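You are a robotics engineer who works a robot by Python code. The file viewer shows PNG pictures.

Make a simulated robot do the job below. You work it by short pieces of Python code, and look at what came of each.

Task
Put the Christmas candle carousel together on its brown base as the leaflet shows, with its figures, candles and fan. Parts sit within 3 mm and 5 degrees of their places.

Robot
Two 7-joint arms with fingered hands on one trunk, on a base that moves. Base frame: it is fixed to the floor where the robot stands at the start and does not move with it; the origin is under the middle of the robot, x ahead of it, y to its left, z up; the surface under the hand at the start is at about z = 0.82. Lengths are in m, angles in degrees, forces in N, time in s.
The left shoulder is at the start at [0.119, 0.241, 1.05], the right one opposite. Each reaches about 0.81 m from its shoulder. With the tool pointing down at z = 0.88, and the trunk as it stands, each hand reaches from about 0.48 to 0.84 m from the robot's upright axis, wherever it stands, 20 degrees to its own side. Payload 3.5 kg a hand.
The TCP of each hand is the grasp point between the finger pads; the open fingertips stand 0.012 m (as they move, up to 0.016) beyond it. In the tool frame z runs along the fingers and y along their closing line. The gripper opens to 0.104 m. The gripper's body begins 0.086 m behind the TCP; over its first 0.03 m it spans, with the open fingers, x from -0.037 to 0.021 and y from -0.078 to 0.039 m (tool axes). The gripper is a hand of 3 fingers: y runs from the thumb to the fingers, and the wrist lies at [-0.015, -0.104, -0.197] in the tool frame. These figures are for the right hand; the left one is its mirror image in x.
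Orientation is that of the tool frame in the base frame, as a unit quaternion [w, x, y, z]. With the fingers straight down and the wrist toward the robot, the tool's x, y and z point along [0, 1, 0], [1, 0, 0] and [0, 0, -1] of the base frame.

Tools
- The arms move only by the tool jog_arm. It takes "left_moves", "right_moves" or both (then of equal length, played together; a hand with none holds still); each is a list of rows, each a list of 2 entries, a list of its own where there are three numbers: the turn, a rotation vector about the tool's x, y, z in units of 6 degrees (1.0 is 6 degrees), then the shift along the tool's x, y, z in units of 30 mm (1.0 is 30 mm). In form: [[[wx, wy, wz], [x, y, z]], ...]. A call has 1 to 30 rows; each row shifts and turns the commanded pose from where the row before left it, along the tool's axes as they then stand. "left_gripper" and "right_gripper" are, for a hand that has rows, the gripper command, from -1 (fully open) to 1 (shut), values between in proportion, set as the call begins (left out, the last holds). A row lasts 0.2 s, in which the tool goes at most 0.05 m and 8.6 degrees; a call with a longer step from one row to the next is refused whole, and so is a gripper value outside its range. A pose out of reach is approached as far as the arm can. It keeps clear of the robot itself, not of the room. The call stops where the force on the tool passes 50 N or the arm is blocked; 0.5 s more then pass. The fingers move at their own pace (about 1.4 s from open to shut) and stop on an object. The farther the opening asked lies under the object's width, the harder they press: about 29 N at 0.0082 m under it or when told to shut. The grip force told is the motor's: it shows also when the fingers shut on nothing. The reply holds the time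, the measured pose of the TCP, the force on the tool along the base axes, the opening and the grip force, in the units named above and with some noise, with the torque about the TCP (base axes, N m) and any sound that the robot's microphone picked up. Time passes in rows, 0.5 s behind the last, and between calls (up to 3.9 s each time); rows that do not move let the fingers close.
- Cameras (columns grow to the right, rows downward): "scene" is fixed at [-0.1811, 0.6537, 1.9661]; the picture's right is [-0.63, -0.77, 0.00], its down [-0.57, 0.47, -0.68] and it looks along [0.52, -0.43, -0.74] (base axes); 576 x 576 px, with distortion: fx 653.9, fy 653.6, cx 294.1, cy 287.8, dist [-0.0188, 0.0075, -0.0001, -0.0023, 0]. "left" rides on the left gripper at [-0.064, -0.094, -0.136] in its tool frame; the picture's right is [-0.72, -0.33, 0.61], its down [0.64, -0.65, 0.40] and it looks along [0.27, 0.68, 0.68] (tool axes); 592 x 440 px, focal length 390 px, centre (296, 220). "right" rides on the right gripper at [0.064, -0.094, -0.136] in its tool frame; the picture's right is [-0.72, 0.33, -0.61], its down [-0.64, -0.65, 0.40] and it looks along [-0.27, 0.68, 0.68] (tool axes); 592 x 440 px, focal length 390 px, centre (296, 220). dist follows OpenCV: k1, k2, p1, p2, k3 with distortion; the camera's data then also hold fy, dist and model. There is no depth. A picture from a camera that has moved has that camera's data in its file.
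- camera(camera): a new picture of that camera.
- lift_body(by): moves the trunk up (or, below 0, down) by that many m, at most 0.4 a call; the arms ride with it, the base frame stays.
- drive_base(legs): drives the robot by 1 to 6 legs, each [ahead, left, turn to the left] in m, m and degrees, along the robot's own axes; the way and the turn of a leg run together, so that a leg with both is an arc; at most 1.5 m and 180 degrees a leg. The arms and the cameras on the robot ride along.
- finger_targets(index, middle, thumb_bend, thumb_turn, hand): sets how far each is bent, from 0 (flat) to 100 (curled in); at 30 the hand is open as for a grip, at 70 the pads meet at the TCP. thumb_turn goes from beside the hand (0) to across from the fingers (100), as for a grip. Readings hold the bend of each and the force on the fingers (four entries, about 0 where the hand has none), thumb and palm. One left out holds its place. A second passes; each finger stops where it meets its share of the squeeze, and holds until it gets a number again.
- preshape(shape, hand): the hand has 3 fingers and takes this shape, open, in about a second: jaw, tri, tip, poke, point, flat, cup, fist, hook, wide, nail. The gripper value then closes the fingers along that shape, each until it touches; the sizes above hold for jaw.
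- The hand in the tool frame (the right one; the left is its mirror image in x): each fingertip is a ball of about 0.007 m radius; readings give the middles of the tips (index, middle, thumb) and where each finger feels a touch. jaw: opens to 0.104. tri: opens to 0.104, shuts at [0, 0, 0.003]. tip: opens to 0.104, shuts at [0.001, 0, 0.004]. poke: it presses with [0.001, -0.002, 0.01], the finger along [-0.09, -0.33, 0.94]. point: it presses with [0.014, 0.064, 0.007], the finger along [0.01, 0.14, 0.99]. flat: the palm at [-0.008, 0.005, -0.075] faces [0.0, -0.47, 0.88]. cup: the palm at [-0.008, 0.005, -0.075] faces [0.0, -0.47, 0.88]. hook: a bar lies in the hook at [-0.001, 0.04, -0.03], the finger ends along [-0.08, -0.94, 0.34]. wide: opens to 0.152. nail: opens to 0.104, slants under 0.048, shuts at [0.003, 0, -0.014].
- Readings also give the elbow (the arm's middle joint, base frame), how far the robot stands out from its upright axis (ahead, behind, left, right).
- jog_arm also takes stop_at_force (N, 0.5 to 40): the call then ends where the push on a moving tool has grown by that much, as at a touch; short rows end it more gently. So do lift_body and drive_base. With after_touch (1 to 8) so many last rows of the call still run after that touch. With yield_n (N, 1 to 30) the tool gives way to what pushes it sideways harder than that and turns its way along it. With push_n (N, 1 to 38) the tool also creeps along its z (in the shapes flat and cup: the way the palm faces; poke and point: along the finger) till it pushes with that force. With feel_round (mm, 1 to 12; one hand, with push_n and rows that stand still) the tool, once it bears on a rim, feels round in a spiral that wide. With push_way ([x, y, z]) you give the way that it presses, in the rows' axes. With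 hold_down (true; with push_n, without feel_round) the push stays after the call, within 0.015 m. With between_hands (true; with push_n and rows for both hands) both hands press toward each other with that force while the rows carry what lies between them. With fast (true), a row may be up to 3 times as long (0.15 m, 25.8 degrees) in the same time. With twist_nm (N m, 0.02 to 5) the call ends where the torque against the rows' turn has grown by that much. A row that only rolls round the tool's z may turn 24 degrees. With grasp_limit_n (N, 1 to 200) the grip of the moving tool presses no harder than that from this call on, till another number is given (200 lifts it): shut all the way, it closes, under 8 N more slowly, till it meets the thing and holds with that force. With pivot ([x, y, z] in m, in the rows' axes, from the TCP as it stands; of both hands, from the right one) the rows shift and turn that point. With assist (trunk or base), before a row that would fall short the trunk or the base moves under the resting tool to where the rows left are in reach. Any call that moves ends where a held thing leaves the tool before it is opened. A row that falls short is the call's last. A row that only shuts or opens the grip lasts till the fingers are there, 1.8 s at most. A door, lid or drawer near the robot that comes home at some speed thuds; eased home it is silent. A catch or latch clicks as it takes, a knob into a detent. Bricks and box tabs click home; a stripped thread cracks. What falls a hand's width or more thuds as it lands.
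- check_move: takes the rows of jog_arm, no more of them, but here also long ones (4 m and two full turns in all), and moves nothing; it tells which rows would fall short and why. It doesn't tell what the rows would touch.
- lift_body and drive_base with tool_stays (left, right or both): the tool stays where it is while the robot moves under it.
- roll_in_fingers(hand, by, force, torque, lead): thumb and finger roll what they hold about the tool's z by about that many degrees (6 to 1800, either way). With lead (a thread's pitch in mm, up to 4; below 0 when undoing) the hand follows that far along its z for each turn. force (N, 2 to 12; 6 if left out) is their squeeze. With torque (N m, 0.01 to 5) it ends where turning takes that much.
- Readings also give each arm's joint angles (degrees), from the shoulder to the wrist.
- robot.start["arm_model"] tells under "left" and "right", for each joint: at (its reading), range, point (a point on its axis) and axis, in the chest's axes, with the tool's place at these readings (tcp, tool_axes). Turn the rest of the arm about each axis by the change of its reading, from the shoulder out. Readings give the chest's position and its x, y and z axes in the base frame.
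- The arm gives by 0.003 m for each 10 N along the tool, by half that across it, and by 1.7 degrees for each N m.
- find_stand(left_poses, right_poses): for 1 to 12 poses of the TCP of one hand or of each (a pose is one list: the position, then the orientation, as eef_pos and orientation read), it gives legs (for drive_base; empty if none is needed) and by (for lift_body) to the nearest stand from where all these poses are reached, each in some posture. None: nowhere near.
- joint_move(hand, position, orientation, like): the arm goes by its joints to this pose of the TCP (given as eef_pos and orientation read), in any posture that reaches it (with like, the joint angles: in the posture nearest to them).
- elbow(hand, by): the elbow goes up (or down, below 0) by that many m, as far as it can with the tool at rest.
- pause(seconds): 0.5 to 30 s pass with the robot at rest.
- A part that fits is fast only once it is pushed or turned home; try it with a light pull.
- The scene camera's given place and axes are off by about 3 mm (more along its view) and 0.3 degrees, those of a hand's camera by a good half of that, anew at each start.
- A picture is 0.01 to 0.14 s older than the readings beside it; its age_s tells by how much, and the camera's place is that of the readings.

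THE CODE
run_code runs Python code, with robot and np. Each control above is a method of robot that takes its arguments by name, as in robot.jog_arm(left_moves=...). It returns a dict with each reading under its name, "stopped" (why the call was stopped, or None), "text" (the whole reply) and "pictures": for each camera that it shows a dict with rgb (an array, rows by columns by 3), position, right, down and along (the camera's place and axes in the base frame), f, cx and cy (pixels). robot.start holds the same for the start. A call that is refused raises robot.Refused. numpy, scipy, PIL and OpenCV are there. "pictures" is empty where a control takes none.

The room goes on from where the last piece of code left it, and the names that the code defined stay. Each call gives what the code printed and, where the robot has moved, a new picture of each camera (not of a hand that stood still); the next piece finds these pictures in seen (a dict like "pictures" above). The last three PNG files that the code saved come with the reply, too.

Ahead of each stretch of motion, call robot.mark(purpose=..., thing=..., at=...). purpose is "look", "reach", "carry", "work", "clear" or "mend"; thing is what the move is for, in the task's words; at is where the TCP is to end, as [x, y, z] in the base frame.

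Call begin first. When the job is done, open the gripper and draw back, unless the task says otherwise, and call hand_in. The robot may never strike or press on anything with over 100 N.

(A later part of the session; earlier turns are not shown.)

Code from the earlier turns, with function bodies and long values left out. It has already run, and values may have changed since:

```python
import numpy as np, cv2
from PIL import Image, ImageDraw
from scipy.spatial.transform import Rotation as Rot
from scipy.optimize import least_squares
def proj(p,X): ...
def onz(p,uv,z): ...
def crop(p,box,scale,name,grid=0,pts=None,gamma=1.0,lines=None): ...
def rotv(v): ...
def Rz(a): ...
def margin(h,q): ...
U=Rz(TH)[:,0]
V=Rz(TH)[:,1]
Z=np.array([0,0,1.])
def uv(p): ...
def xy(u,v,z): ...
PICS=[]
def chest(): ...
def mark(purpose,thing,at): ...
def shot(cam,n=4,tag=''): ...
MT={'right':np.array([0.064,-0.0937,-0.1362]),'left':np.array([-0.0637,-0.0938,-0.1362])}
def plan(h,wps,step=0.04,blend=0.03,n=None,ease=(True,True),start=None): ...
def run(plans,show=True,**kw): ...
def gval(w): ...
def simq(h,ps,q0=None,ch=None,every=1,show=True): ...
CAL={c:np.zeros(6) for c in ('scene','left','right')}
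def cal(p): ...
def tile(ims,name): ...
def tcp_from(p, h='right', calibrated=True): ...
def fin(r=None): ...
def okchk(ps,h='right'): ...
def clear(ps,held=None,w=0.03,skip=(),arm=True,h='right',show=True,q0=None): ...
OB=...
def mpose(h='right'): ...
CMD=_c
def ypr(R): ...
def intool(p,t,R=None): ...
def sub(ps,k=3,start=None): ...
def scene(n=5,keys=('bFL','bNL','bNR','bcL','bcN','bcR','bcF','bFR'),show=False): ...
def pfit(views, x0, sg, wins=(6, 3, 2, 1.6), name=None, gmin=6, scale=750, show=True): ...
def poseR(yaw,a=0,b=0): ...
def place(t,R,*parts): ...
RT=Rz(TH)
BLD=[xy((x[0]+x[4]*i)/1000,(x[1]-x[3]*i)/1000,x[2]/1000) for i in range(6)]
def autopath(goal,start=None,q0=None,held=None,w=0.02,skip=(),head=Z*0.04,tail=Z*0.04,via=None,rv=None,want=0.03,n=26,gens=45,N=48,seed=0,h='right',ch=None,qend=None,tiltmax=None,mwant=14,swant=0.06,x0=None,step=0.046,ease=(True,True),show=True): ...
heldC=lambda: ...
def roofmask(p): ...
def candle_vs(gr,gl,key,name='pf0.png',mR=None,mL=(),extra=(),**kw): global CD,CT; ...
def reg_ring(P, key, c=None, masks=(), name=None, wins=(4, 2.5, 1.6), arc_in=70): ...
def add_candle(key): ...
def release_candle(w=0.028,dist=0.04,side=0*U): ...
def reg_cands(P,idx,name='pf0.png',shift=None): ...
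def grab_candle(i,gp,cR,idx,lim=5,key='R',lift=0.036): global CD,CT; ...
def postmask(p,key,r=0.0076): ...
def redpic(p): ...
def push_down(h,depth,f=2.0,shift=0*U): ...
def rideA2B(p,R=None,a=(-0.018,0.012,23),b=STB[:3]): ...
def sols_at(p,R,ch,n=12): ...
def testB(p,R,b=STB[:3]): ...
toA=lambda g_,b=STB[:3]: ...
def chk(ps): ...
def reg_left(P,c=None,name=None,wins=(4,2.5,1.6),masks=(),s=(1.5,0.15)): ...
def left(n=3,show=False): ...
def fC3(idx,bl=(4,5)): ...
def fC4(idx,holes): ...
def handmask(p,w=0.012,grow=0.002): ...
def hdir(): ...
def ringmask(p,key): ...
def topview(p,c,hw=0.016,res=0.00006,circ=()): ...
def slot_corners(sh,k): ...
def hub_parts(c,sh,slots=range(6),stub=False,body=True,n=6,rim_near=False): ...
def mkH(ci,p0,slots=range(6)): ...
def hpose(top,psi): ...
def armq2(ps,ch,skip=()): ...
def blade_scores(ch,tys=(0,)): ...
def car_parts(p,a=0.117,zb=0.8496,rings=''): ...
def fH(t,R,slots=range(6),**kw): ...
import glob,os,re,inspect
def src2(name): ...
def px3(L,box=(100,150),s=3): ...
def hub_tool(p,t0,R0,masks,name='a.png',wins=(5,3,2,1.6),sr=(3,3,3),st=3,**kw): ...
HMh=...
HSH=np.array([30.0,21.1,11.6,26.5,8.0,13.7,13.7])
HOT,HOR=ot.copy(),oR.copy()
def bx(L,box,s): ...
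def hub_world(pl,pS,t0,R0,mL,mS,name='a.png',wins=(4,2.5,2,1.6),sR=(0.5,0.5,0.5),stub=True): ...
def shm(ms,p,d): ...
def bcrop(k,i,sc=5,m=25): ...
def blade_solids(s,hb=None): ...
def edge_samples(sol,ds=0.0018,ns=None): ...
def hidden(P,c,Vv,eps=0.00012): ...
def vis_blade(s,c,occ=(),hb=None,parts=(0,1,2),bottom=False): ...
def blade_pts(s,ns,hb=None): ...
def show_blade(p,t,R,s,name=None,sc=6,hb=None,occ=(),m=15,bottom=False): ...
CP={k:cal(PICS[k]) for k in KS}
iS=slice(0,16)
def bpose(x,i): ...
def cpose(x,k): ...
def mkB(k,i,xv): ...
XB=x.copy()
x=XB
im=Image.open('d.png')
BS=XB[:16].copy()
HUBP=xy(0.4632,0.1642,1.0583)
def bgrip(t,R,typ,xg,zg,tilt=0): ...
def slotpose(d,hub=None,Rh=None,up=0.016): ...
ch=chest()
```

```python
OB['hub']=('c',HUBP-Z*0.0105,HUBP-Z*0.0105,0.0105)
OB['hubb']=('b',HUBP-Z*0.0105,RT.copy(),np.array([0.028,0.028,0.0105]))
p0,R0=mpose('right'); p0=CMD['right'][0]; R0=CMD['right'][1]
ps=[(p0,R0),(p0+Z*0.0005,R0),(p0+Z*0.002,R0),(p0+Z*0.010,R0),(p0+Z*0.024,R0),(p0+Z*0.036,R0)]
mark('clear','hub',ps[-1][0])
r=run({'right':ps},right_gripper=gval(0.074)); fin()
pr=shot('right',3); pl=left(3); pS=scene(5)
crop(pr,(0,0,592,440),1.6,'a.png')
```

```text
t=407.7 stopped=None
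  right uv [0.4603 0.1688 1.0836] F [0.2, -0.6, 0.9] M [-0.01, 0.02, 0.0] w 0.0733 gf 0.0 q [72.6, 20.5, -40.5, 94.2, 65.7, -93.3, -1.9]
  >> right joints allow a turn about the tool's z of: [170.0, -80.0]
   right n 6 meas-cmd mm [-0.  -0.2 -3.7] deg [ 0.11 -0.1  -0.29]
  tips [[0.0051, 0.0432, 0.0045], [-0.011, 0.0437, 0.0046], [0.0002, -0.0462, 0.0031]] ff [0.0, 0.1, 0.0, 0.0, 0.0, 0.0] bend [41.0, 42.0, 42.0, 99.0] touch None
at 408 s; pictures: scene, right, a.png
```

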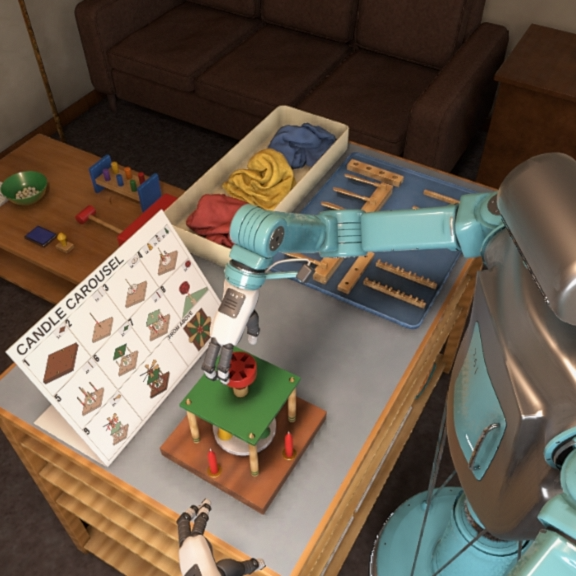

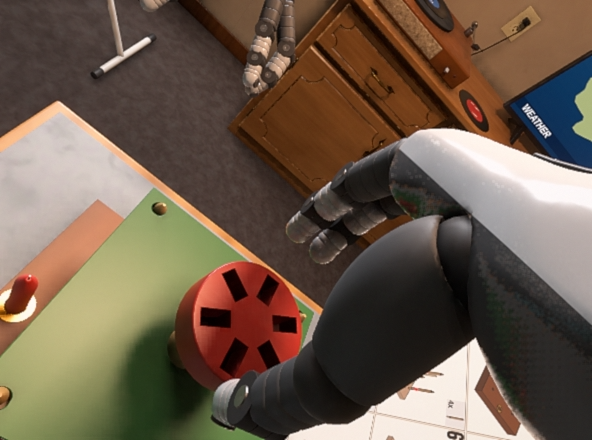

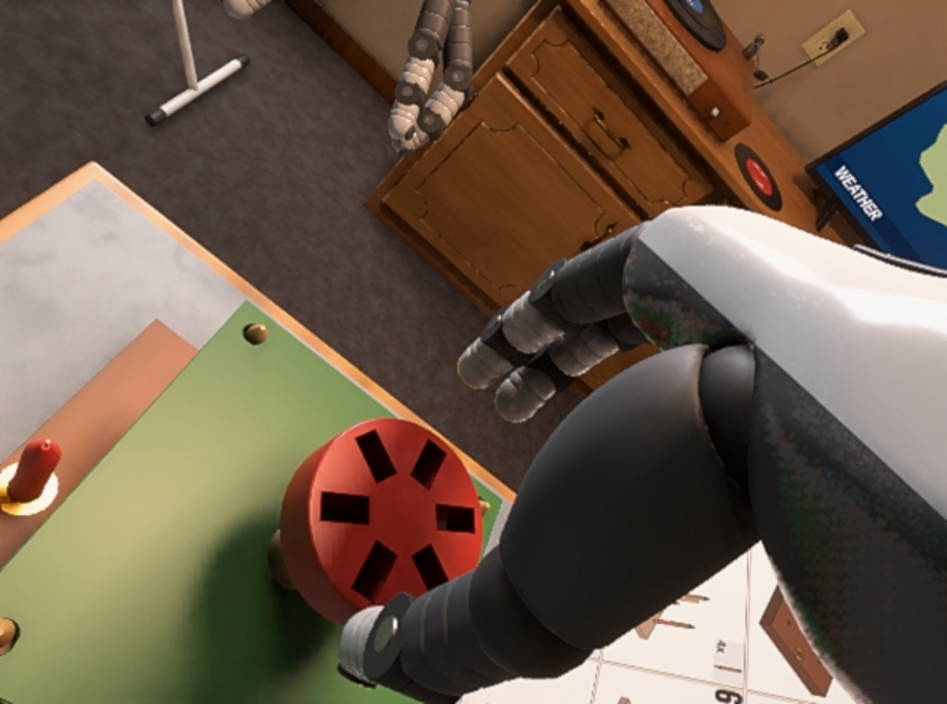

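```python
CMD['right']=(mpose('right')[0],CMD['right'][1])
HMo=[[(x_/1.6,y_/1.6) for x_,y_ in [(500,520),(490,555),(410,585),(335,610),(330,704),(947,704),(947,300),(600,380)]]]
t_,R_,ot,oR=hub_tool(pr,xy(0.4631,0.1638,1.0613),poseR(-0.6),HMo,rim_near=True,name='b.png')
c=proj(pS,HUBP[None])[0]
tH2,RH2,x=hub_world(pl,pS,HUBP,R_,[],handmask(pS,0.074))
```

```text
pfit med 0.17 n [183]
world [0.463  0.1633 1.0625] rot(uv) [-0.55  0.01 -0.87] sd [0.03 0.09 0.15 0.13 0.15 0.09]
tool [-3.29 -1.57 24.  ] axis [-0.0001 -0.0164 -0.9999]
  pfit med 0.21 n [132, 141]
top [0.4637 0.1641 1.0583] rot [ 0.06  0.06 -0.95] stub [11.56 15.34] sd [0.09 0.11 0.05 0.11 0.13 0.27 0.12 0.12]
mouth-SP [  0.09   0.03 -27.91]
at 408 s; pictures: b.png, a.png
```

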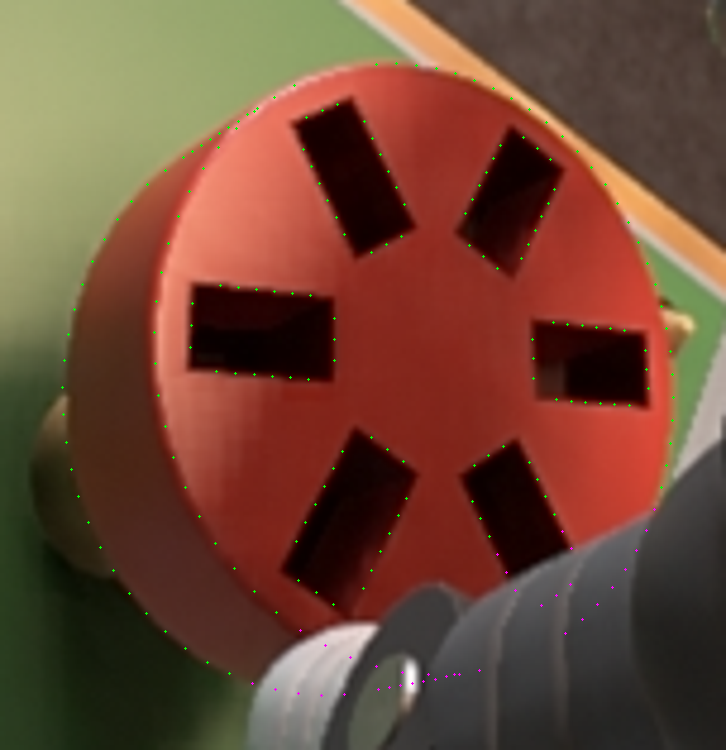

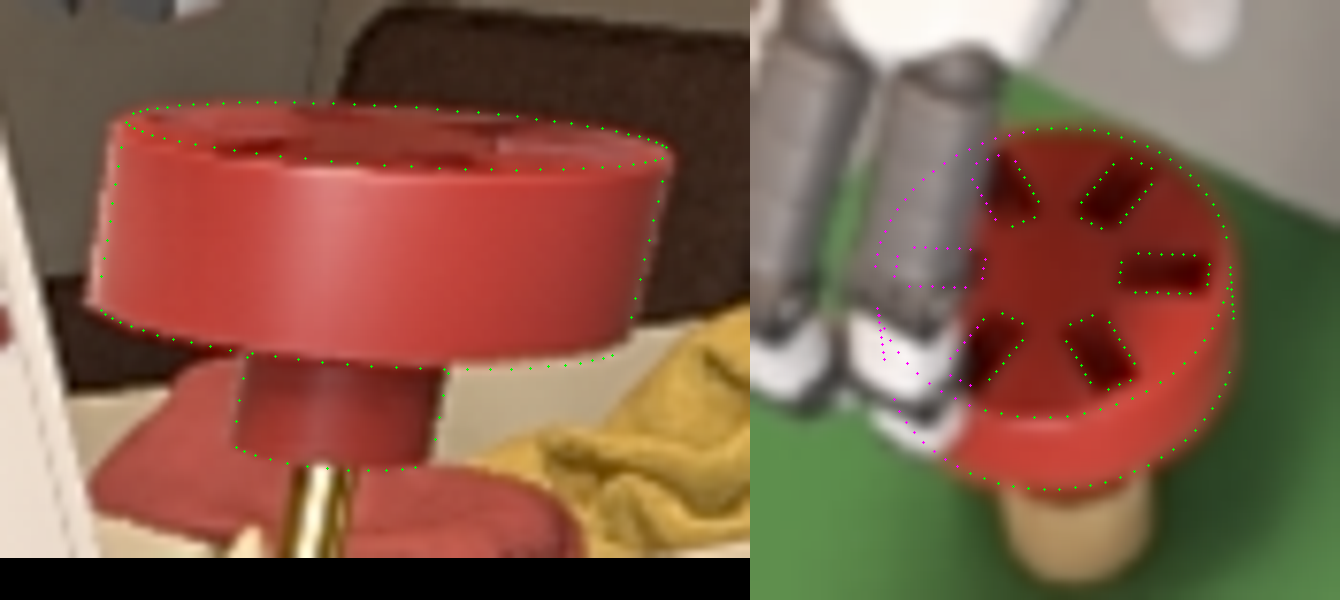

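```python
cR_=cal(pr); mSS=handmask(pS,0.074,0.004)
def mk(kind):
    def fn(x,pp):
        t=HUBP+xy(*x[:3])/1000; R=rotv(np.radians(xy(*x[3:6])))@poseR(-0.9); s=x[6:13].copy()
        if kind=='R': t=t+xy(*x[13:16])/1000; R=rotv(np.radians(xy(*x[16:19])))@R
        cc=R.T@(pp['position']-t); el=np.degrees(np.arctan2(cc[2],np.hypot(*cc[:2])))
        P,T=place(t,R,*hub_parts(cc,s,slots=range(6) if el>15 else (),stub=el<25,rim_near=True)); return pp,P,T
    return fn
x0=np.r_[0.4,0,0,0,0,0,HSH*1.02,0,0,1,0,0,0]; sg=np.r_[.5,.5,2,1,1,1,[1.0]*7,3,3,3,.5,.5,.5]
x,sd=pfit([(pl,mk('L'),[]),(pS,mk('S'),mSS),(cR_,mk('R'),HMo)],x0,sg,wins=(4,2.5,2,1.6),name='a.png',scale=620)
print(x.round(2)); print(sd.round(2)); XH=x.copy()
print('tool', intool(pr,HUBP+xy(*x[:3])/1000+xy(*x[13:16])/1000)); print(CAL)
```

```text
pfit med 0.14 n [132, 131, 180]
[ 0.97 -0.13 -0.28 -0.3   0.15 -0.11 31.08 20.2  12.07 27.6   8.34 11.66 15.92  0.79  1.62 -0.26 -0.92  0.23  0.09]
[0.09 0.11 0.05 0.11 0.11 0.27 0.07 0.08 0.05 0.08 0.05 0.14 0.13 0.15 0.23 0.36 0.17 0.16 0.28]
tool [-0.0052  0.001   0.0286]
{'scene': array([ 0.6628, -0.0562,  2.8215,  0.0113,  0.1652, -0.0035]), 'left': array([-0.5762,  0.3655, -0.9333, -0.003 ,  0.0232, -0.0499]), 'right': array([ 0.1899, -0.0052,  1.4319,  0.0211,  0.0621,  0.0578])}
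at 408 s; pictures: a.png
```

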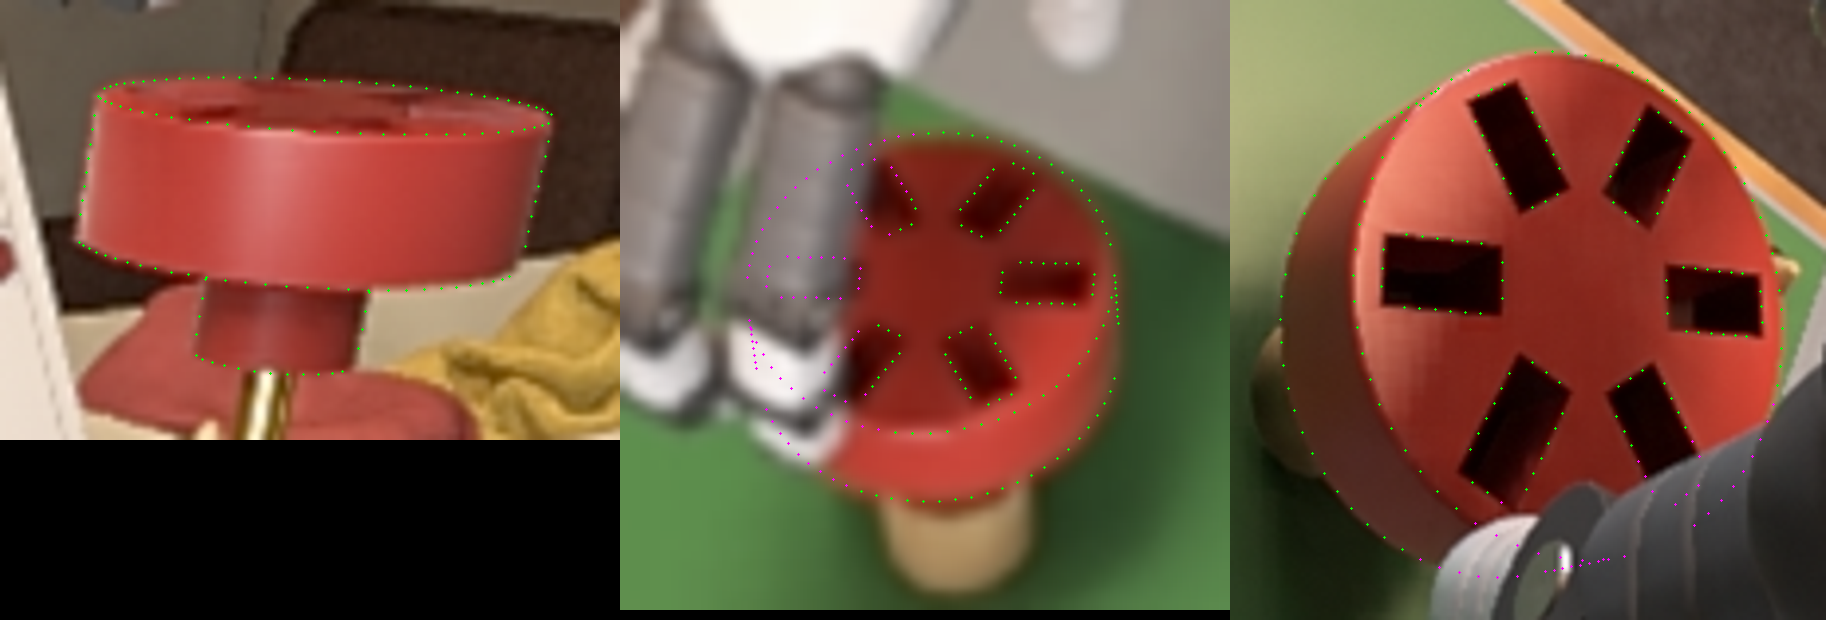

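```python
def tipov(p,tips,box,sc,rad=0.007):
    c=cal(p); pt,Rt=tcp_from(p); im=crop(p,box,sc,None,gamma=0.7); d=ImageDraw.Draw(im)
    for t in tips:
        W=pt+Rt@np.array(t); v=W-c['position']; v/=np.linalg.norm(v); a=np.cross(v,Z); a/=np.linalg.norm(a); b=np.cross(v,a)
        for u_,v_ in proj(c,np.array([W]+[W+rad*(a*np.cos(k)+b*np.sin(k)) for k in np.linspace(0,6.28,40)])):
            a_,b_=(u_+.5-box[0])*sc,(v_+.5-box[1])*sc; d.ellipse([a_-1.2,b_-1.2,a_+1.2,b_+1.2],fill=(0,255,0))
    return im
T3=[[0.0051, 0.0432, 0.0045], [-0.011, 0.0437, 0.0046], [0.0002, -0.0462, 0.0031]]
tile([tipov(pr,T3,(270,190,360,280),8),tipov(pr,T3,(195,350,285,440),8)],'a.png')
pt,Rt=tcp_from(pr); print(uv(pt),uv(mpose('right')[0]), Rt.T@(cal(pr)['position']-pt), Rt.T@(pr['position']-mpose('right')[0]))
# left camera view of the same fingertips
def tipL(p,tips,box,sc,rad=0.007):
    pt,Rt=tcp_from(pr); im=crop(p,box,sc,None,gamma=0.7); d=ImageDraw.Draw(im)
    for t in tips:
        W=pt+Rt@np.array(t); v=W-p['position']; v/=np.linalg.norm(v); a=np.cross(v,Z); a/=np.linalg.norm(a); b=np.cross(v,a)
        for u_,v_ in proj(p,np.array([W]+[W+rad*(a*np.cos(k)+b*np.sin(k)) for k in np.linspace(0,6.28,40)])):
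            a_,b_=(u_+.5-box[0])*sc,(v_+.5-box[1])*sc; d.ellipse([a_-1.2,b_-1.2,a_+1.2,b_+1.2],fill=(0,255,0))
    return im
tipL(pl,T3,(370,0,530,110),8).save('b.png')
```

```text
[0.4597 0.1655 1.0864] [0.4618 0.1683 1.0841] [ 0.0627 -0.0911 -0.1344] [ 0.0652 -0.0951 -0.1375]
at 408 s; pictures: a.png, b.png
```

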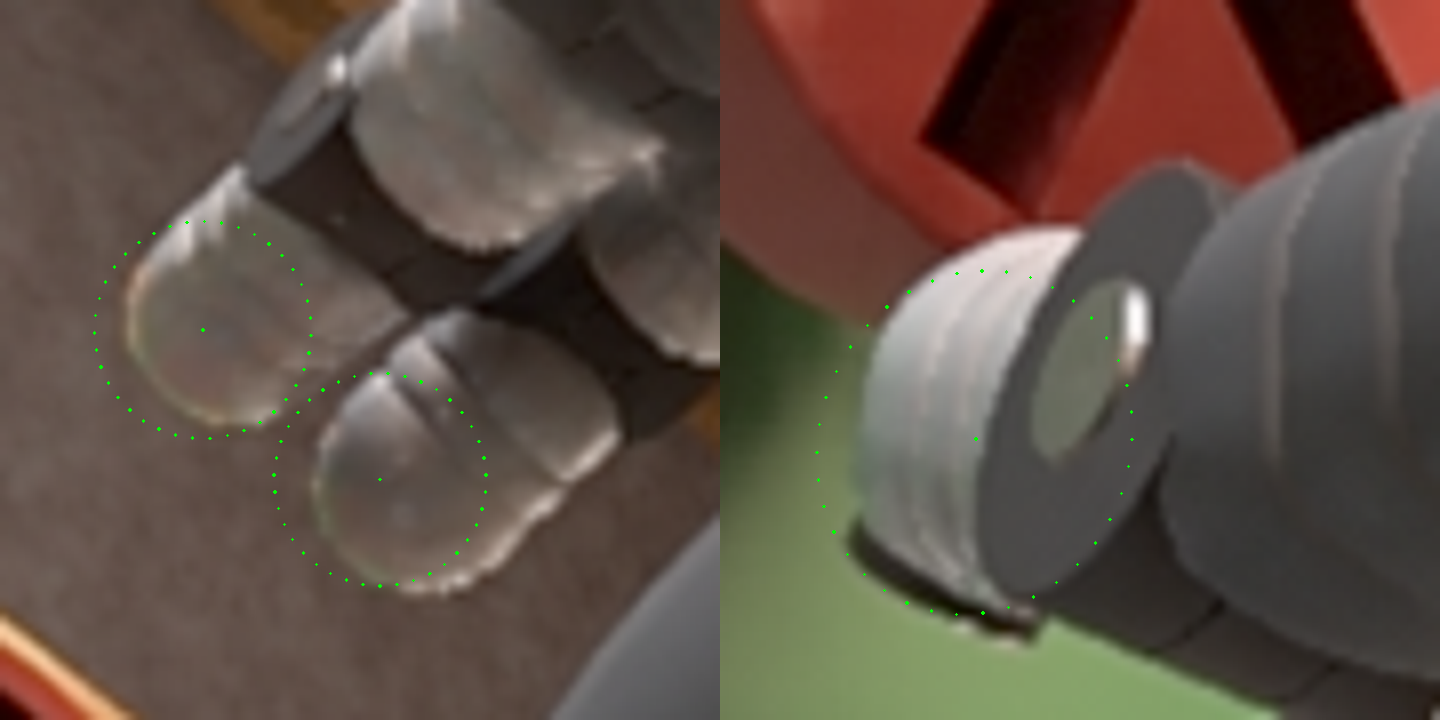

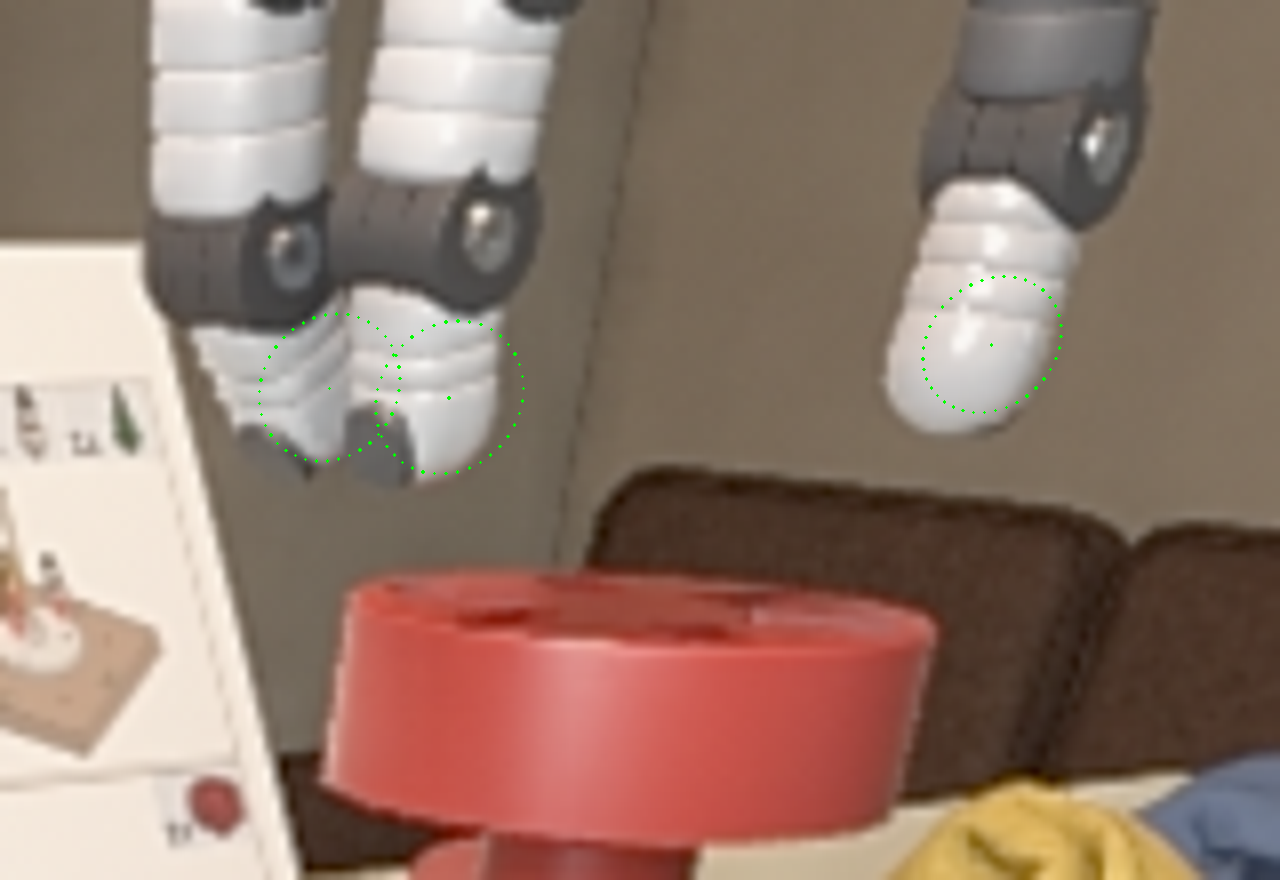

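```python
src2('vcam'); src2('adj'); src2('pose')
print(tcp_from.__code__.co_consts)
D=[]
for k,p in enumerate(PICS):
    if p['cam']=='right':
        if k==len(PICS)-3 or not D: print(p.keys(), p.get('pose'))
        try:
            P_,R_=p['pose']['right'] if isinstance(p['pose'],dict) else p['pose']
            D.append(np.r_[k,R_.T@(p['position']-P_)*1000,R_.T@(tcp_from(p)[0]-P_)*1000])
        except Exception as e: print(e); break
D=np.array(D); print(len(D),np.median(D,0).round(2),D.std(0).round(2)); print(D[-12:].round(1))
```

```text
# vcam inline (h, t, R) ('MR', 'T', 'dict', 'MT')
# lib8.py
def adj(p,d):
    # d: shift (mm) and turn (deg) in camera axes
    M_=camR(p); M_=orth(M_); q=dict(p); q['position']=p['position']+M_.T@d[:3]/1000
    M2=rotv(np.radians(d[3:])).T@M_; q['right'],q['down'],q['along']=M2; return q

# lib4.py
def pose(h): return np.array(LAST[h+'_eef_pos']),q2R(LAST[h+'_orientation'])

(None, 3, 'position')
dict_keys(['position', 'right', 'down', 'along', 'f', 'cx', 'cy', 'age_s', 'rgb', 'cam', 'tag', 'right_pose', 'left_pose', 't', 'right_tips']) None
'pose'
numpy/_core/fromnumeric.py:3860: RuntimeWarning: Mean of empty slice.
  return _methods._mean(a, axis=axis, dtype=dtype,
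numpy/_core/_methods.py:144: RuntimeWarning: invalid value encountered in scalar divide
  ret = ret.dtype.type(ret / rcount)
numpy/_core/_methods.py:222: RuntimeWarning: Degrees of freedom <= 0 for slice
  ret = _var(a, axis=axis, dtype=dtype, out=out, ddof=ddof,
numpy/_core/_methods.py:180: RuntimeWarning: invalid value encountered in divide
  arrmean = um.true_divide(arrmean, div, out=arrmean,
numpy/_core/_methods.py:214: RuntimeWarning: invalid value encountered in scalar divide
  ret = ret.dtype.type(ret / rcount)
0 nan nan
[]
at 408 s; pictures: none, as the robot has not moved
```

```python
print(MT)
D=[]
for k,p in enumerate(PICS):
    if p['cam']=='right' and 'right_pose' in p:
        P_,R_=p['right_pose']
        D.append(np.r_[k,R_.T@(p['position']-P_)*1000,R_.T@(tcp_from(p)[0]-P_)*1000])
D=np.array(D); print(len(D),np.median(D,0).round(2),D.std(0).round(2)); print(D[-12:].round(1))
import dis; print([ (i.opname,i.argrepr) for i in dis.get_instructions(tcp_from) if i.opname.startswith(('LOAD','STORE','BINARY'))])
```

```text
{'right': array([ 0.0637, -0.0932, -0.1361]), 'left': array([-0.0637, -0.0938, -0.1362])}
131 [ 122.     63.74  -94.1  -136.33    0.8    -2.18   -0.82] [74.33  0.92  0.86  0.93  0.93  0.85  0.93]
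[[ 235.    61.9  -94.1 -135.9   -1.    -1.7   -0.7]
 [ 237.    61.9  -94.1 -135.9   -1.    -1.7   -0.7]
 [ 239.    63.5  -94.5 -135.6    0.    -2.9   -0.1]
 [ 240.    63.8  -94.5 -135.4    0.7   -2.6    0.1]
 [ 244.    64.1  -94.6 -137.4    0.8   -2.5   -2.2]
 [ 246.    62.9  -94.6 -135.3   -0.1   -2.6    0.1]
 [ 249.    64.5  -94.5 -137.1    1.6   -2.3   -1.8]
 [ 250.    63.1  -94.6 -135.8   -0.4   -2.6   -0.6]
 [ 251.    62.9  -94.4 -136.5    0.1   -2.4   -1. ]
 [ 254.    64.2  -94.9 -137.7    1.4   -2.9   -2.2]
 [ 258.    64.1  -94.1 -135.3    0.9   -2.4    0.3]
 [ 261.    63.6  -95.4 -138.1    0.6   -3.4   -2.7]]
[('LOAD_GLOBAL', 'vcam + NULL'), ('LOAD_FAST', 'h'), ('LOAD_GLOBAL', 'np'), ('LOAD_ATTR', 'zeros + NULL|self'), ('LOAD_CONST', '3'), ('LOAD_GLOBAL', 'np'), ('LOAD_ATTR', 'eye + NULL|self'), ('LOAD_CONST', '3'), ('STORE_FAST_LOAD_FAST', 'v, calibrated'), ('LOAD_GLOBAL', 'adj + NULL'), ('LOAD_FAST', 'v'), ('LOAD_GLOBAL', 'CAL'), ('LOAD_FAST', 'h'), ('BINARY_SUBSCR', ''), ('LOAD_FAST', 'v'), ('STORE_FAST', 'v'), ('LOAD_GLOBAL', 'orth + NULL'), ('LOAD_GLOBAL', 'camR + NULL'), ('LOAD_FAST', 'p'), ('LOAD_ATTR', 'T'), ('LOAD_GLOBAL', 'camR + NULL'), ('LOAD_FAST', 'v'), ('BINARY_OP', '@'), ('STORE_FAST_LOAD_FAST', 'R, p'), ('LOAD_CONST', "'position'"), ('BINARY_SUBSCR', ''), ('LOAD_FAST_LOAD_FAST', 'R, v'), ('LOAD_CONST', "'position'"), ('BINARY_SUBSCR', ''), ('BINARY_OP', '@'), ('BINARY_OP', '-'), ('LOAD_FAST', 'R')]
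at 408 s; pictures: none, as the robot has not moved
```

```python
MT['right']=np.array([0.06374,-0.0941,-0.1363])
HSH=np.array([31.05,20.2,12.05,27.58,8.32,11.7,15.9]); HUBP=HUBP+xy(*XH[:3])/1000; HUBR=rotv(np.radians(xy(*XH[3:6])))@poseR(-0.9)
def hub_tool(p,t0,R0,masks,name='a.png',wins=(5,3,2,1.6),sr=(3,3,3),st=3,**kw):
    c=cal(p)
    def fn(x,pp):
        t=t0+x[:3]/1000; R=rotv(np.radians(x[3:6]))@R0
        P,T=place(t,R,*hub_parts(R.T@(pp['position']-t),HSH,**kw)); return pp,P,T
    x,sd=pfit([(c,fn,masks)],np.zeros(6),[st]*3+list(sr),wins=wins,name=name)
    t=t0+x[:3]/1000; R=rotv(np.radians(x[3:6]))@R0
    pt,Rt=tcp_from(c); ot=Rt.T@(t-pt); oR=Rt.T@R
    print('world',uv(t).round(4),'rot(uv)',uv(np.degrees(Rot.from_matrix(R@RT.T).as_rotvec())).round(2),'sd',sd.round(2))
    print('tool',(ot*1000).round(2),'axis',oR[:,2].round(4))
    return t,R,ot,oR
t_,R_,ot,oR=hub_tool(pr,HUBP+xy(0.0008,0.0016,0),HUBR,HMo,rim_near=True,name=None)
c=cal(pr); pt,Rt=tcp_from(c); dW=HUBP-t_
def ext(p,W,rad=0.0065):
    v=W-p['position']; v/=np.linalg.norm(v); a=np.cross(v,Z); a/=np.linalg.norm(a); b=np.cross(v,a)
    q=proj(p,np.array([W+rad*(a*np.cos(k)+b*np.sin(k)) for k in np.linspace(0,6.28,90)])); return q[:,0].min(),q[:,0].max(),q[:,1].max()
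def res(d):
    W=[pt+Rt@(np.array(t)+d/1000) for t in T3]; o=[]
    e=ext(c,W[0]); o+=[e[0]-(270+130/8-.5),e[2]-(190+422/8-.5)]
    e=ext(c,W[1]); o+=[e[0]-(270+315/8-.5),e[2]-(190+595/8-.5)]
    e=ext(pl,W[2]+dW); o+=[1.7*(e[0]-(370+887/8-.5)),1.7*(e[2]-(434/8-.5))]
    e=ext(pl,W[0]+dW); o+=[1.7*(e[2]-(480/8-.5))]
    return np.array(o)
f=least_squares(res,np.zeros(3)); print(f.x.round(2),f.fun.round(2))
# hub while it was held, refit with r=31
for k in (254,258):
    p=PICS[k]; print(k,p['cam'],p['t'],p['right_tips']); P_,R__=p['right_pose']; hub_tool(p,P_+R__@np.array([-0.004,-0.001,-0.004]),R__@HOR,HMh,rim_near=True,name=None)
```

```text
pfit med 0.14 n [179]
world [0.4648 0.1656 1.058 ] rot(uv) [-1.34  0.36 -0.93] sd [0.03 0.09 0.16 0.13 0.14 0.09]
tool [-4.52 -1.22 27.41] axis [-0.0062 -0.0014 -1.    ]
[-2.71  1.55  1.14] [ 1.3   1.74 -0.03 -1.86  0.94 -1.37  2.01]
254 right 401.3 [[ 0.0076  0.0322  0.0044]
 [-0.0108  0.0324  0.0042]
 [ 0.0004 -0.038   0.0036]]
  pfit med 0.16 n [142]
world [0.464  0.1657 1.0896] rot(uv) [-1.17  0.37 -0.34] sd [0.04 0.12 0.17 0.12 0.16 0.1 ]
tool [-4.21 -1.91 -5.71] axis [-0.0057 -0.0051 -1.    ]
258 right 405.3 [[ 0.0076  0.0322  0.0044]
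 [-0.0106  0.0315  0.0048]
 [ 0.0004 -0.038   0.0036]]
  pfit med 0.12 n [139]
world [0.465  0.1661 1.0577] rot(uv) [-1.21 -0.05 -0.77] sd [0.03 0.12 0.17 0.12 0.15 0.1 ]
tool [-4.04 -1.91 -6.34] axis [ 0.0007 -0.0018 -1.    ]
at 408 s; pictures: none, as the robot has not moved
```

```python
FOFF=np.array([-0.0023,0.0006,0.0010])
BS[0]=15.0; BS[1]=7.3
OB['hub']=('c',HUBP-Z*0.010,HUBP-Z*0.010,0.010); OB['hubb']=('b',HUBP-Z*0.010,RT.copy(),np.array([0.029,0.029,0.010]))
def bgrip(t,R,typ,xg,zg,tilt=0):
    Rb=np.diag([-1,1,-1.]) if typ=='P' else np.diag([1,-1,-1.])
    Rt=R@rotv(np.array([0,np.radians(tilt),0]))@Rb
    return (t+R@np.array([xg,0,zg])/1000-Rt@(np.array([0,0,0.003])+FOFF),Rt)
BR0=poseR(1.1)
gB=bgrip(BLD[0],BR0,'P',4.0,-7); hov=(gB[0]+Z*0.024,gB[1])
ps=autopath(hov,w=0.05,head=Z*0.015-V*0.02,tail=Z*0.03,via=[xy(0.48,0.04,1.07),xy(0.50,-0.07,0.96),xy(0.53,-0.2,0.92)],qend=np.array([-9,58,23,86,95,-82,-76.]),j2max=60,gens=40,want=0.025)
print(okchk(ps)); clear(sub(ps),None,0.06); _=simq('right',ps,every=2)
```

```text
autopath cost 7.1 rows 14 clear 6 self 110 margin 20 err 0.0000 len 0.53 qend [-10.  58.  28.  89.  95. -86. -73.]
True
clear: hand-bl1 5@41, hand-bl0 9@41, hand-hubb 17@0, hand-brack 24@41, hand-hub 27@4, hand-spindle 31@4
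0 [0.463 0.153 1.092] [ 72.  23. -39.  97.  68. -94.  -2.] err 0.000 self 0.110 elbow [ 0.44 -0.17  1.12]
2 [0.479 0.077 1.091] [ 63.  35. -28. 105.  78. -93.  -7.] err 0.000 self 0.128 elbow [ 0.44 -0.24  1.1 ]
4 [ 0.495 -0.003  1.061] [ 49.  47. -17. 109.  87. -90. -16.] err 0.000 self 0.143 elbow [ 0.41 -0.32  1.08]
6 [ 0.509 -0.078  1.019] [ 31.  57.  -5. 109.  94. -85. -29.] err 0.000 self 0.156 elbow [ 0.38 -0.39  1.08]
8 [ 0.517 -0.147  0.967] [  9.  61.   9. 106.  98. -80. -45.] err 0.000 self 0.161 elbow [ 0.33 -0.43  1.08]
10 [ 0.53  -0.225  0.932] [ -6.  61.  22.  99.  99. -83. -59.] err 0.000 self 0.162 elbow [ 0.3  -0.46  1.08]
12 [ 0.543 -0.29   0.903] [-11.  60.  28.  91.  97. -85. -71.] err 0.000 self 0.161 elbow [ 0.29 -0.46  1.08]
13 [ 0.544 -0.295  0.89 ] [-11.  60.  27.  89.  96. -84. -73.] err 0.000 self 0.160 elbow [ 0.29 -0.46  1.07]
at 408 s; pictures: scene
```

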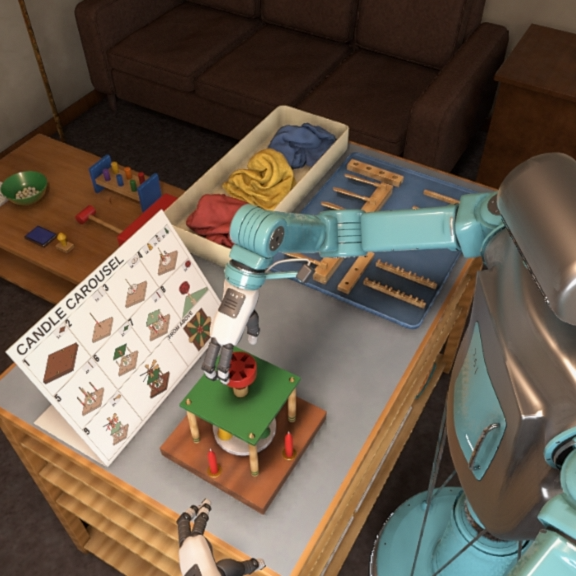

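```python
mark('reach','blade',gB[0])
r=run({'right':ps},right_gripper=gval(0.019)); fin()
pr=shot('right',3); c=cal(pr)
crop(pr,(100,150,450,440),3,'a.png')
show_blade(c,BLD[0],rotv(np.radians(V*2))@BR0,BS,'b.png')
```

```text
t=410.8 stopped=None
  right uv [ 0.5458 -0.2957  0.8899] F [-0.3, -0.3, 0.2] M [-0.06, 0.0, -0.02] w 0.0209 gf 0.0 q [-9.1, 57.8, 28.0, 88.5, 94.3, -86.5, -73.0]
  >> right joints allow a turn about the tool's z of: [320.0, -120.0]
   right n 14 meas-cmd mm [ 1.6 -0.9  0.6] deg [ 0.22 -0.02 -0.15]
  tips [[0.0053, 0.0165, 0.0029], [-0.0117, 0.0156, 0.0044], [0.0002, -0.0179, 0.0027]] ff [0.0, 0.0, 0.0, 0.1, 0.1, 0.0] bend [63.0, 63.0, 62.0, 100.0] touch None
at 411 s; pictures: scene, right, a.png, b.png
```

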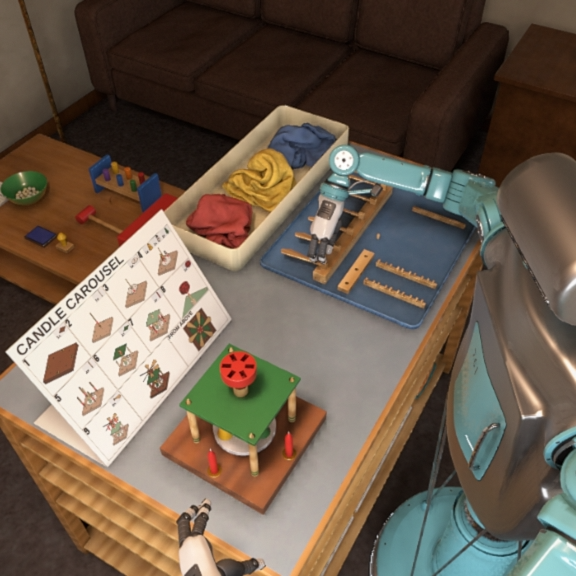

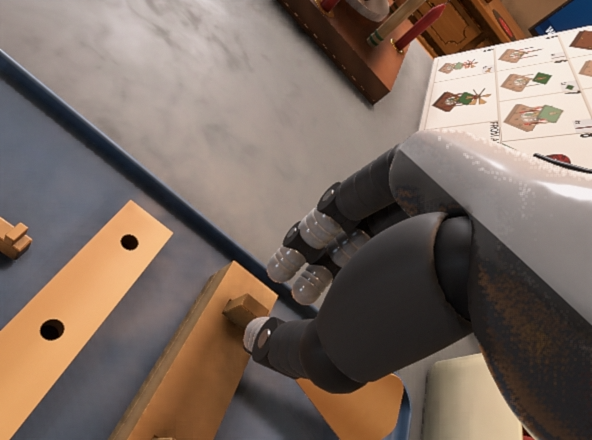

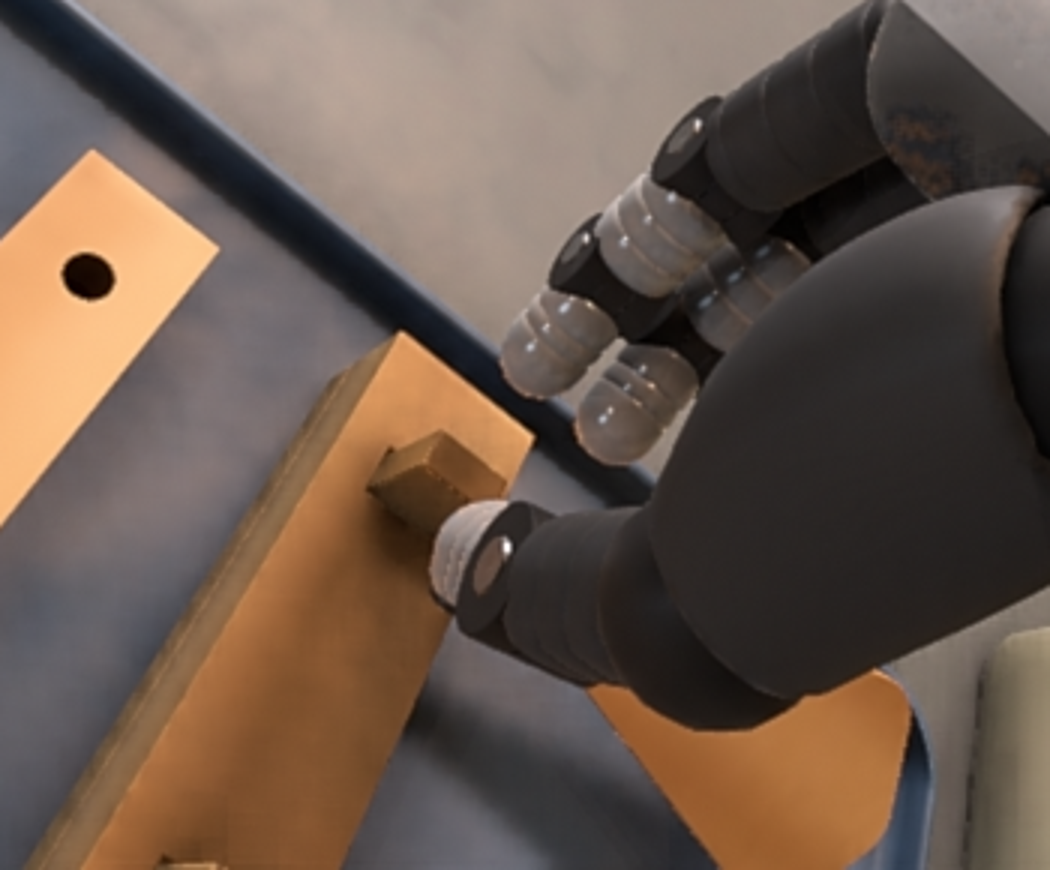

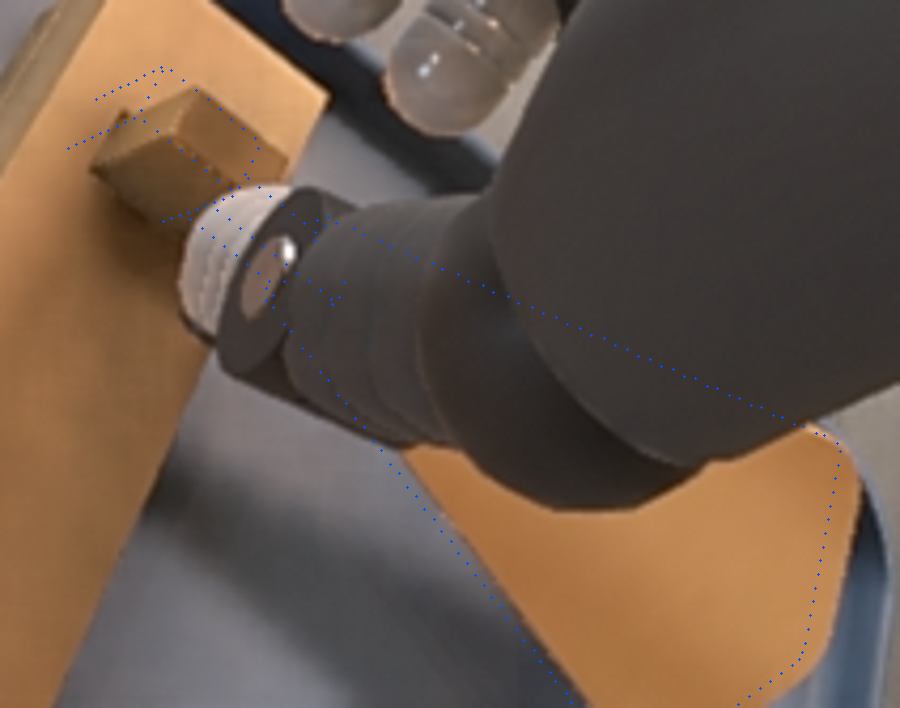

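```python
HM20=[px3([(425,575),(432,530),(460,497),(520,492),(560,508),(645,500),(665,440),(690,385),(760,305),(850,240),(1050,170),(1500,170),(1500,870),(1050,870),(1050,595),(885,672),(800,705),(750,738),(690,730),(620,692),(585,690),(460,640),(430,605)]),
      px3([(493,365),(520,305),(590,205),(700,90),(890,-10),(1500,-10),(1500,200),(1000,200),(700,390),(650,465),(610,472),(570,440),(570,400),(530,405)])]
def blade_fit(views,t0,R0,st=(3,3,1),sr=(1,1,1),wins=(4,2.5,1.8),name='a.png',hb=None,bottom=False,occ=(),parts=(0,1,2),gmin=4,scale=800,show=True):
    x=np.zeros(6); x0=np.zeros(6)
    def ps_(x): return t0+xy(*x[:3])/1000, rotv(np.radians(xy(*x[3:6])))@R0
    def mk(p,ms):
        ok,ns=vis_blade(BS,R0.T@(p['position']-t0),[(o-t0)@R0 for o in occ],hb,parts,bottom)
        def fn(x,pp):
            t,R=ps_(x); P,T=blade_pts(BS,ns,hb); return pp,P[ok]@R.T+t,T[ok]@R.T
        return (p,fn,ms)
    x,sd=pfit([mk(p,m) for p,m in views],x0,list(st)+list(sr),wins=wins,name=name,gmin=gmin,scale=scale,show=show)
    t,R=ps_(x)
    if show: print('blade',uv(t).round(4),'yaw/pitch/roll',ypr(R).round(2),'sd',sd.round(2))
    return t,R
def ypr(R): return Rot.from_matrix(RT.T@R).as_euler('ZYX',degrees=True)
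t0=BLD[0]+U*0.003
tb,Rb=blade_fit([(c,HM20)],t0,rotv(np.radians(V*2))@BR0,st=(2,2,1.5))
print('tool',(intool(c,tb)*1000).round(2))
```

```text
pfit med 0.29 n [83]
blade [ 0.5471 -0.2937  0.8685] yaw/pitch/roll [1.   1.92 1.02] sd [0.26 0.47 0.75 0.52 0.24 0.18]
tool [-1.17  3.04 23.08]
at 411 s; pictures: a.png
```

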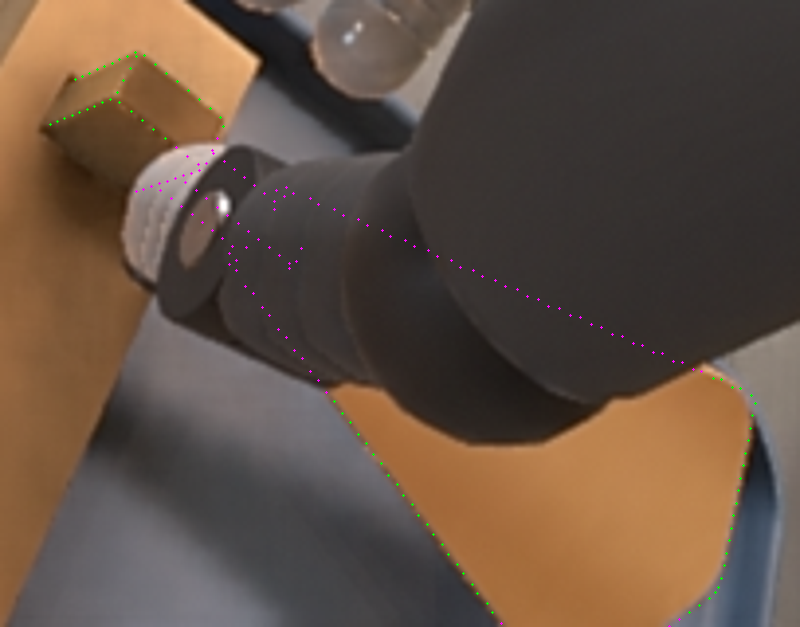

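```python
for z in (0.8525,0.8535):
    print(z,[ (Rb.T@(onz(c,(100+a/3-.5,150+b/3-.5),z)-tb)*1000).round(1) for a,b in [(401,331),(536,438),(345,868),(85,868),(366,489),(391,448)]])
crop(pr,(205,270,285,340),12,'a.png',gamma=0.7)
```

```text
0.8525 [array([-17. ,  24.5, -17. ]), array([ 16.6,  24.8, -15.9]), array([ 16.9, -54. , -14.5]), array([-16.5, -69.6, -15.3]), array([ -8.2,  -4.6, -16.2]), array([ -7.8,   4.3, -16.4])]
0.8535 [array([-17.3,  23.9, -16. ]), array([ 16.1,  24.1, -14.9]), array([ 16.4, -54.2, -13.5]), array([-16.8, -69.8, -14.3]), array([ -8.5,  -5.1, -15.2]), array([ -8.2,   3.8, -15.4])]
at 411 s; pictures: a.png
```

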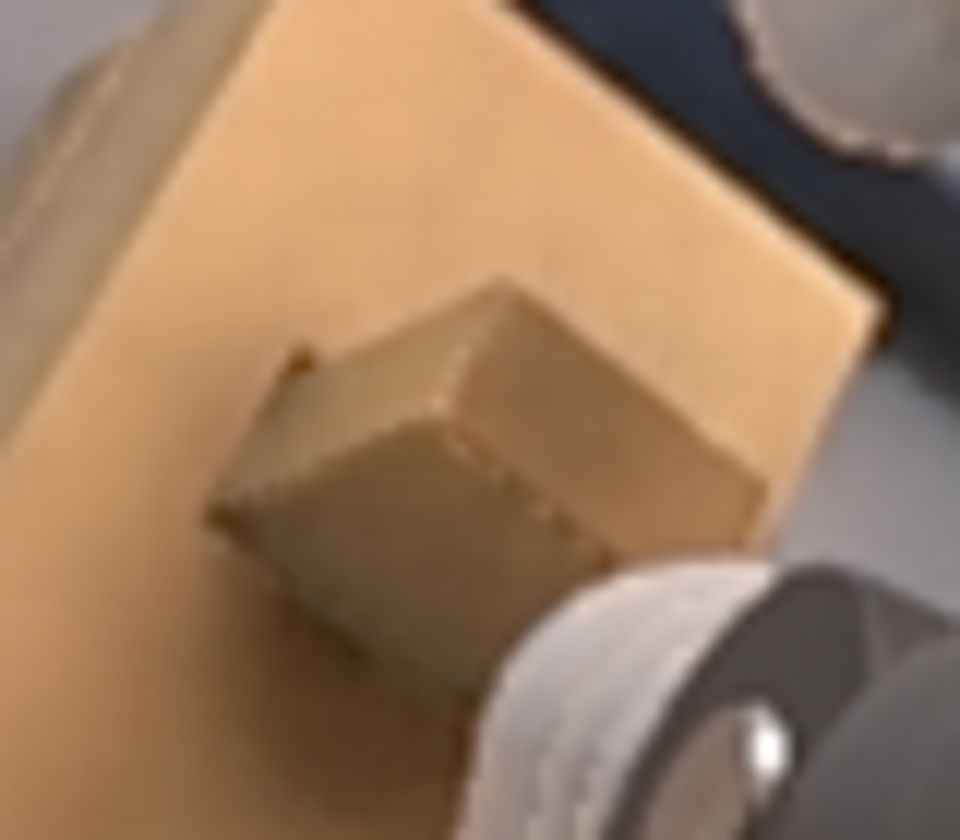

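```python
def cmd_for(c,g):
    pt,Rt=tcp_from(c); P0,R0=CMD['right']; dR=g[1]@Rt.T
    return (P0+(g[0]-pt),dR@R0)
Rb0=poseR(1.0)@rotv(np.radians([0,1.9,0]))
g=bgrip(tb,Rb0,'P',4.0,-6.8); gc=cmd_for(c,g); print((uv(gc[0]-CMD['right'][0])*1000).round(1))
ps=plan('right',[(gc[0]+Z*0.014,gc[1]),gc],step=0.007,blend=0.006); print(len(ps))
r=run({'right':ps},stop_at_force=1.5); fin()
pr=shot('right',3); c=cal(pr)
tb2,Rb2=blade_fit([(c,HM20)],tb,Rb,st=(1.5,1.5,1))
print('tool',((intool(c,tb2)-FOFF)*1000).round(2))
crop(pr,(200,220,360,360),6.5,'b.png',gamma=0.7)
```

```text
[  2.8   2.5 -25.9]
6
t=412.4 stopped=None
  right uv [ 0.549  -0.2933  0.8649] F [0.7, -1.1, 1.0] M [0.01, -0.01, 0.04] w 0.0209 gf 0.1 q [-4.9, 57.4, 21.5, 83.9, 93.4, -85.3, -75.2]
  >> right joints allow a turn about the tool's z of: [150.0, -120.0]
   right n 6 meas-cmd mm [1.6 0.1 1. ] deg [-0.18 -0.3   0.13]
  tips [[0.0053, 0.0165, 0.0029], [-0.0117, 0.0156, 0.0044], [0.0002, -0.0179, 0.0027]] ff [0.0, 0.1, 0.0, 0.0, 0.0, 0.0] bend [63.0, 63.0, 62.0, 100.0] touch None
  pfit med 0.36 n [91]
blade [ 0.5469 -0.2935  0.8693] yaw/pitch/roll [1.   1.91 0.58] sd [0.19 0.35 0.53 0.42 0.18 0.13]
tool [ 3.94 -0.56 -4.01]
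at 412 s; pictures: scene, right, a.png, b.png
```

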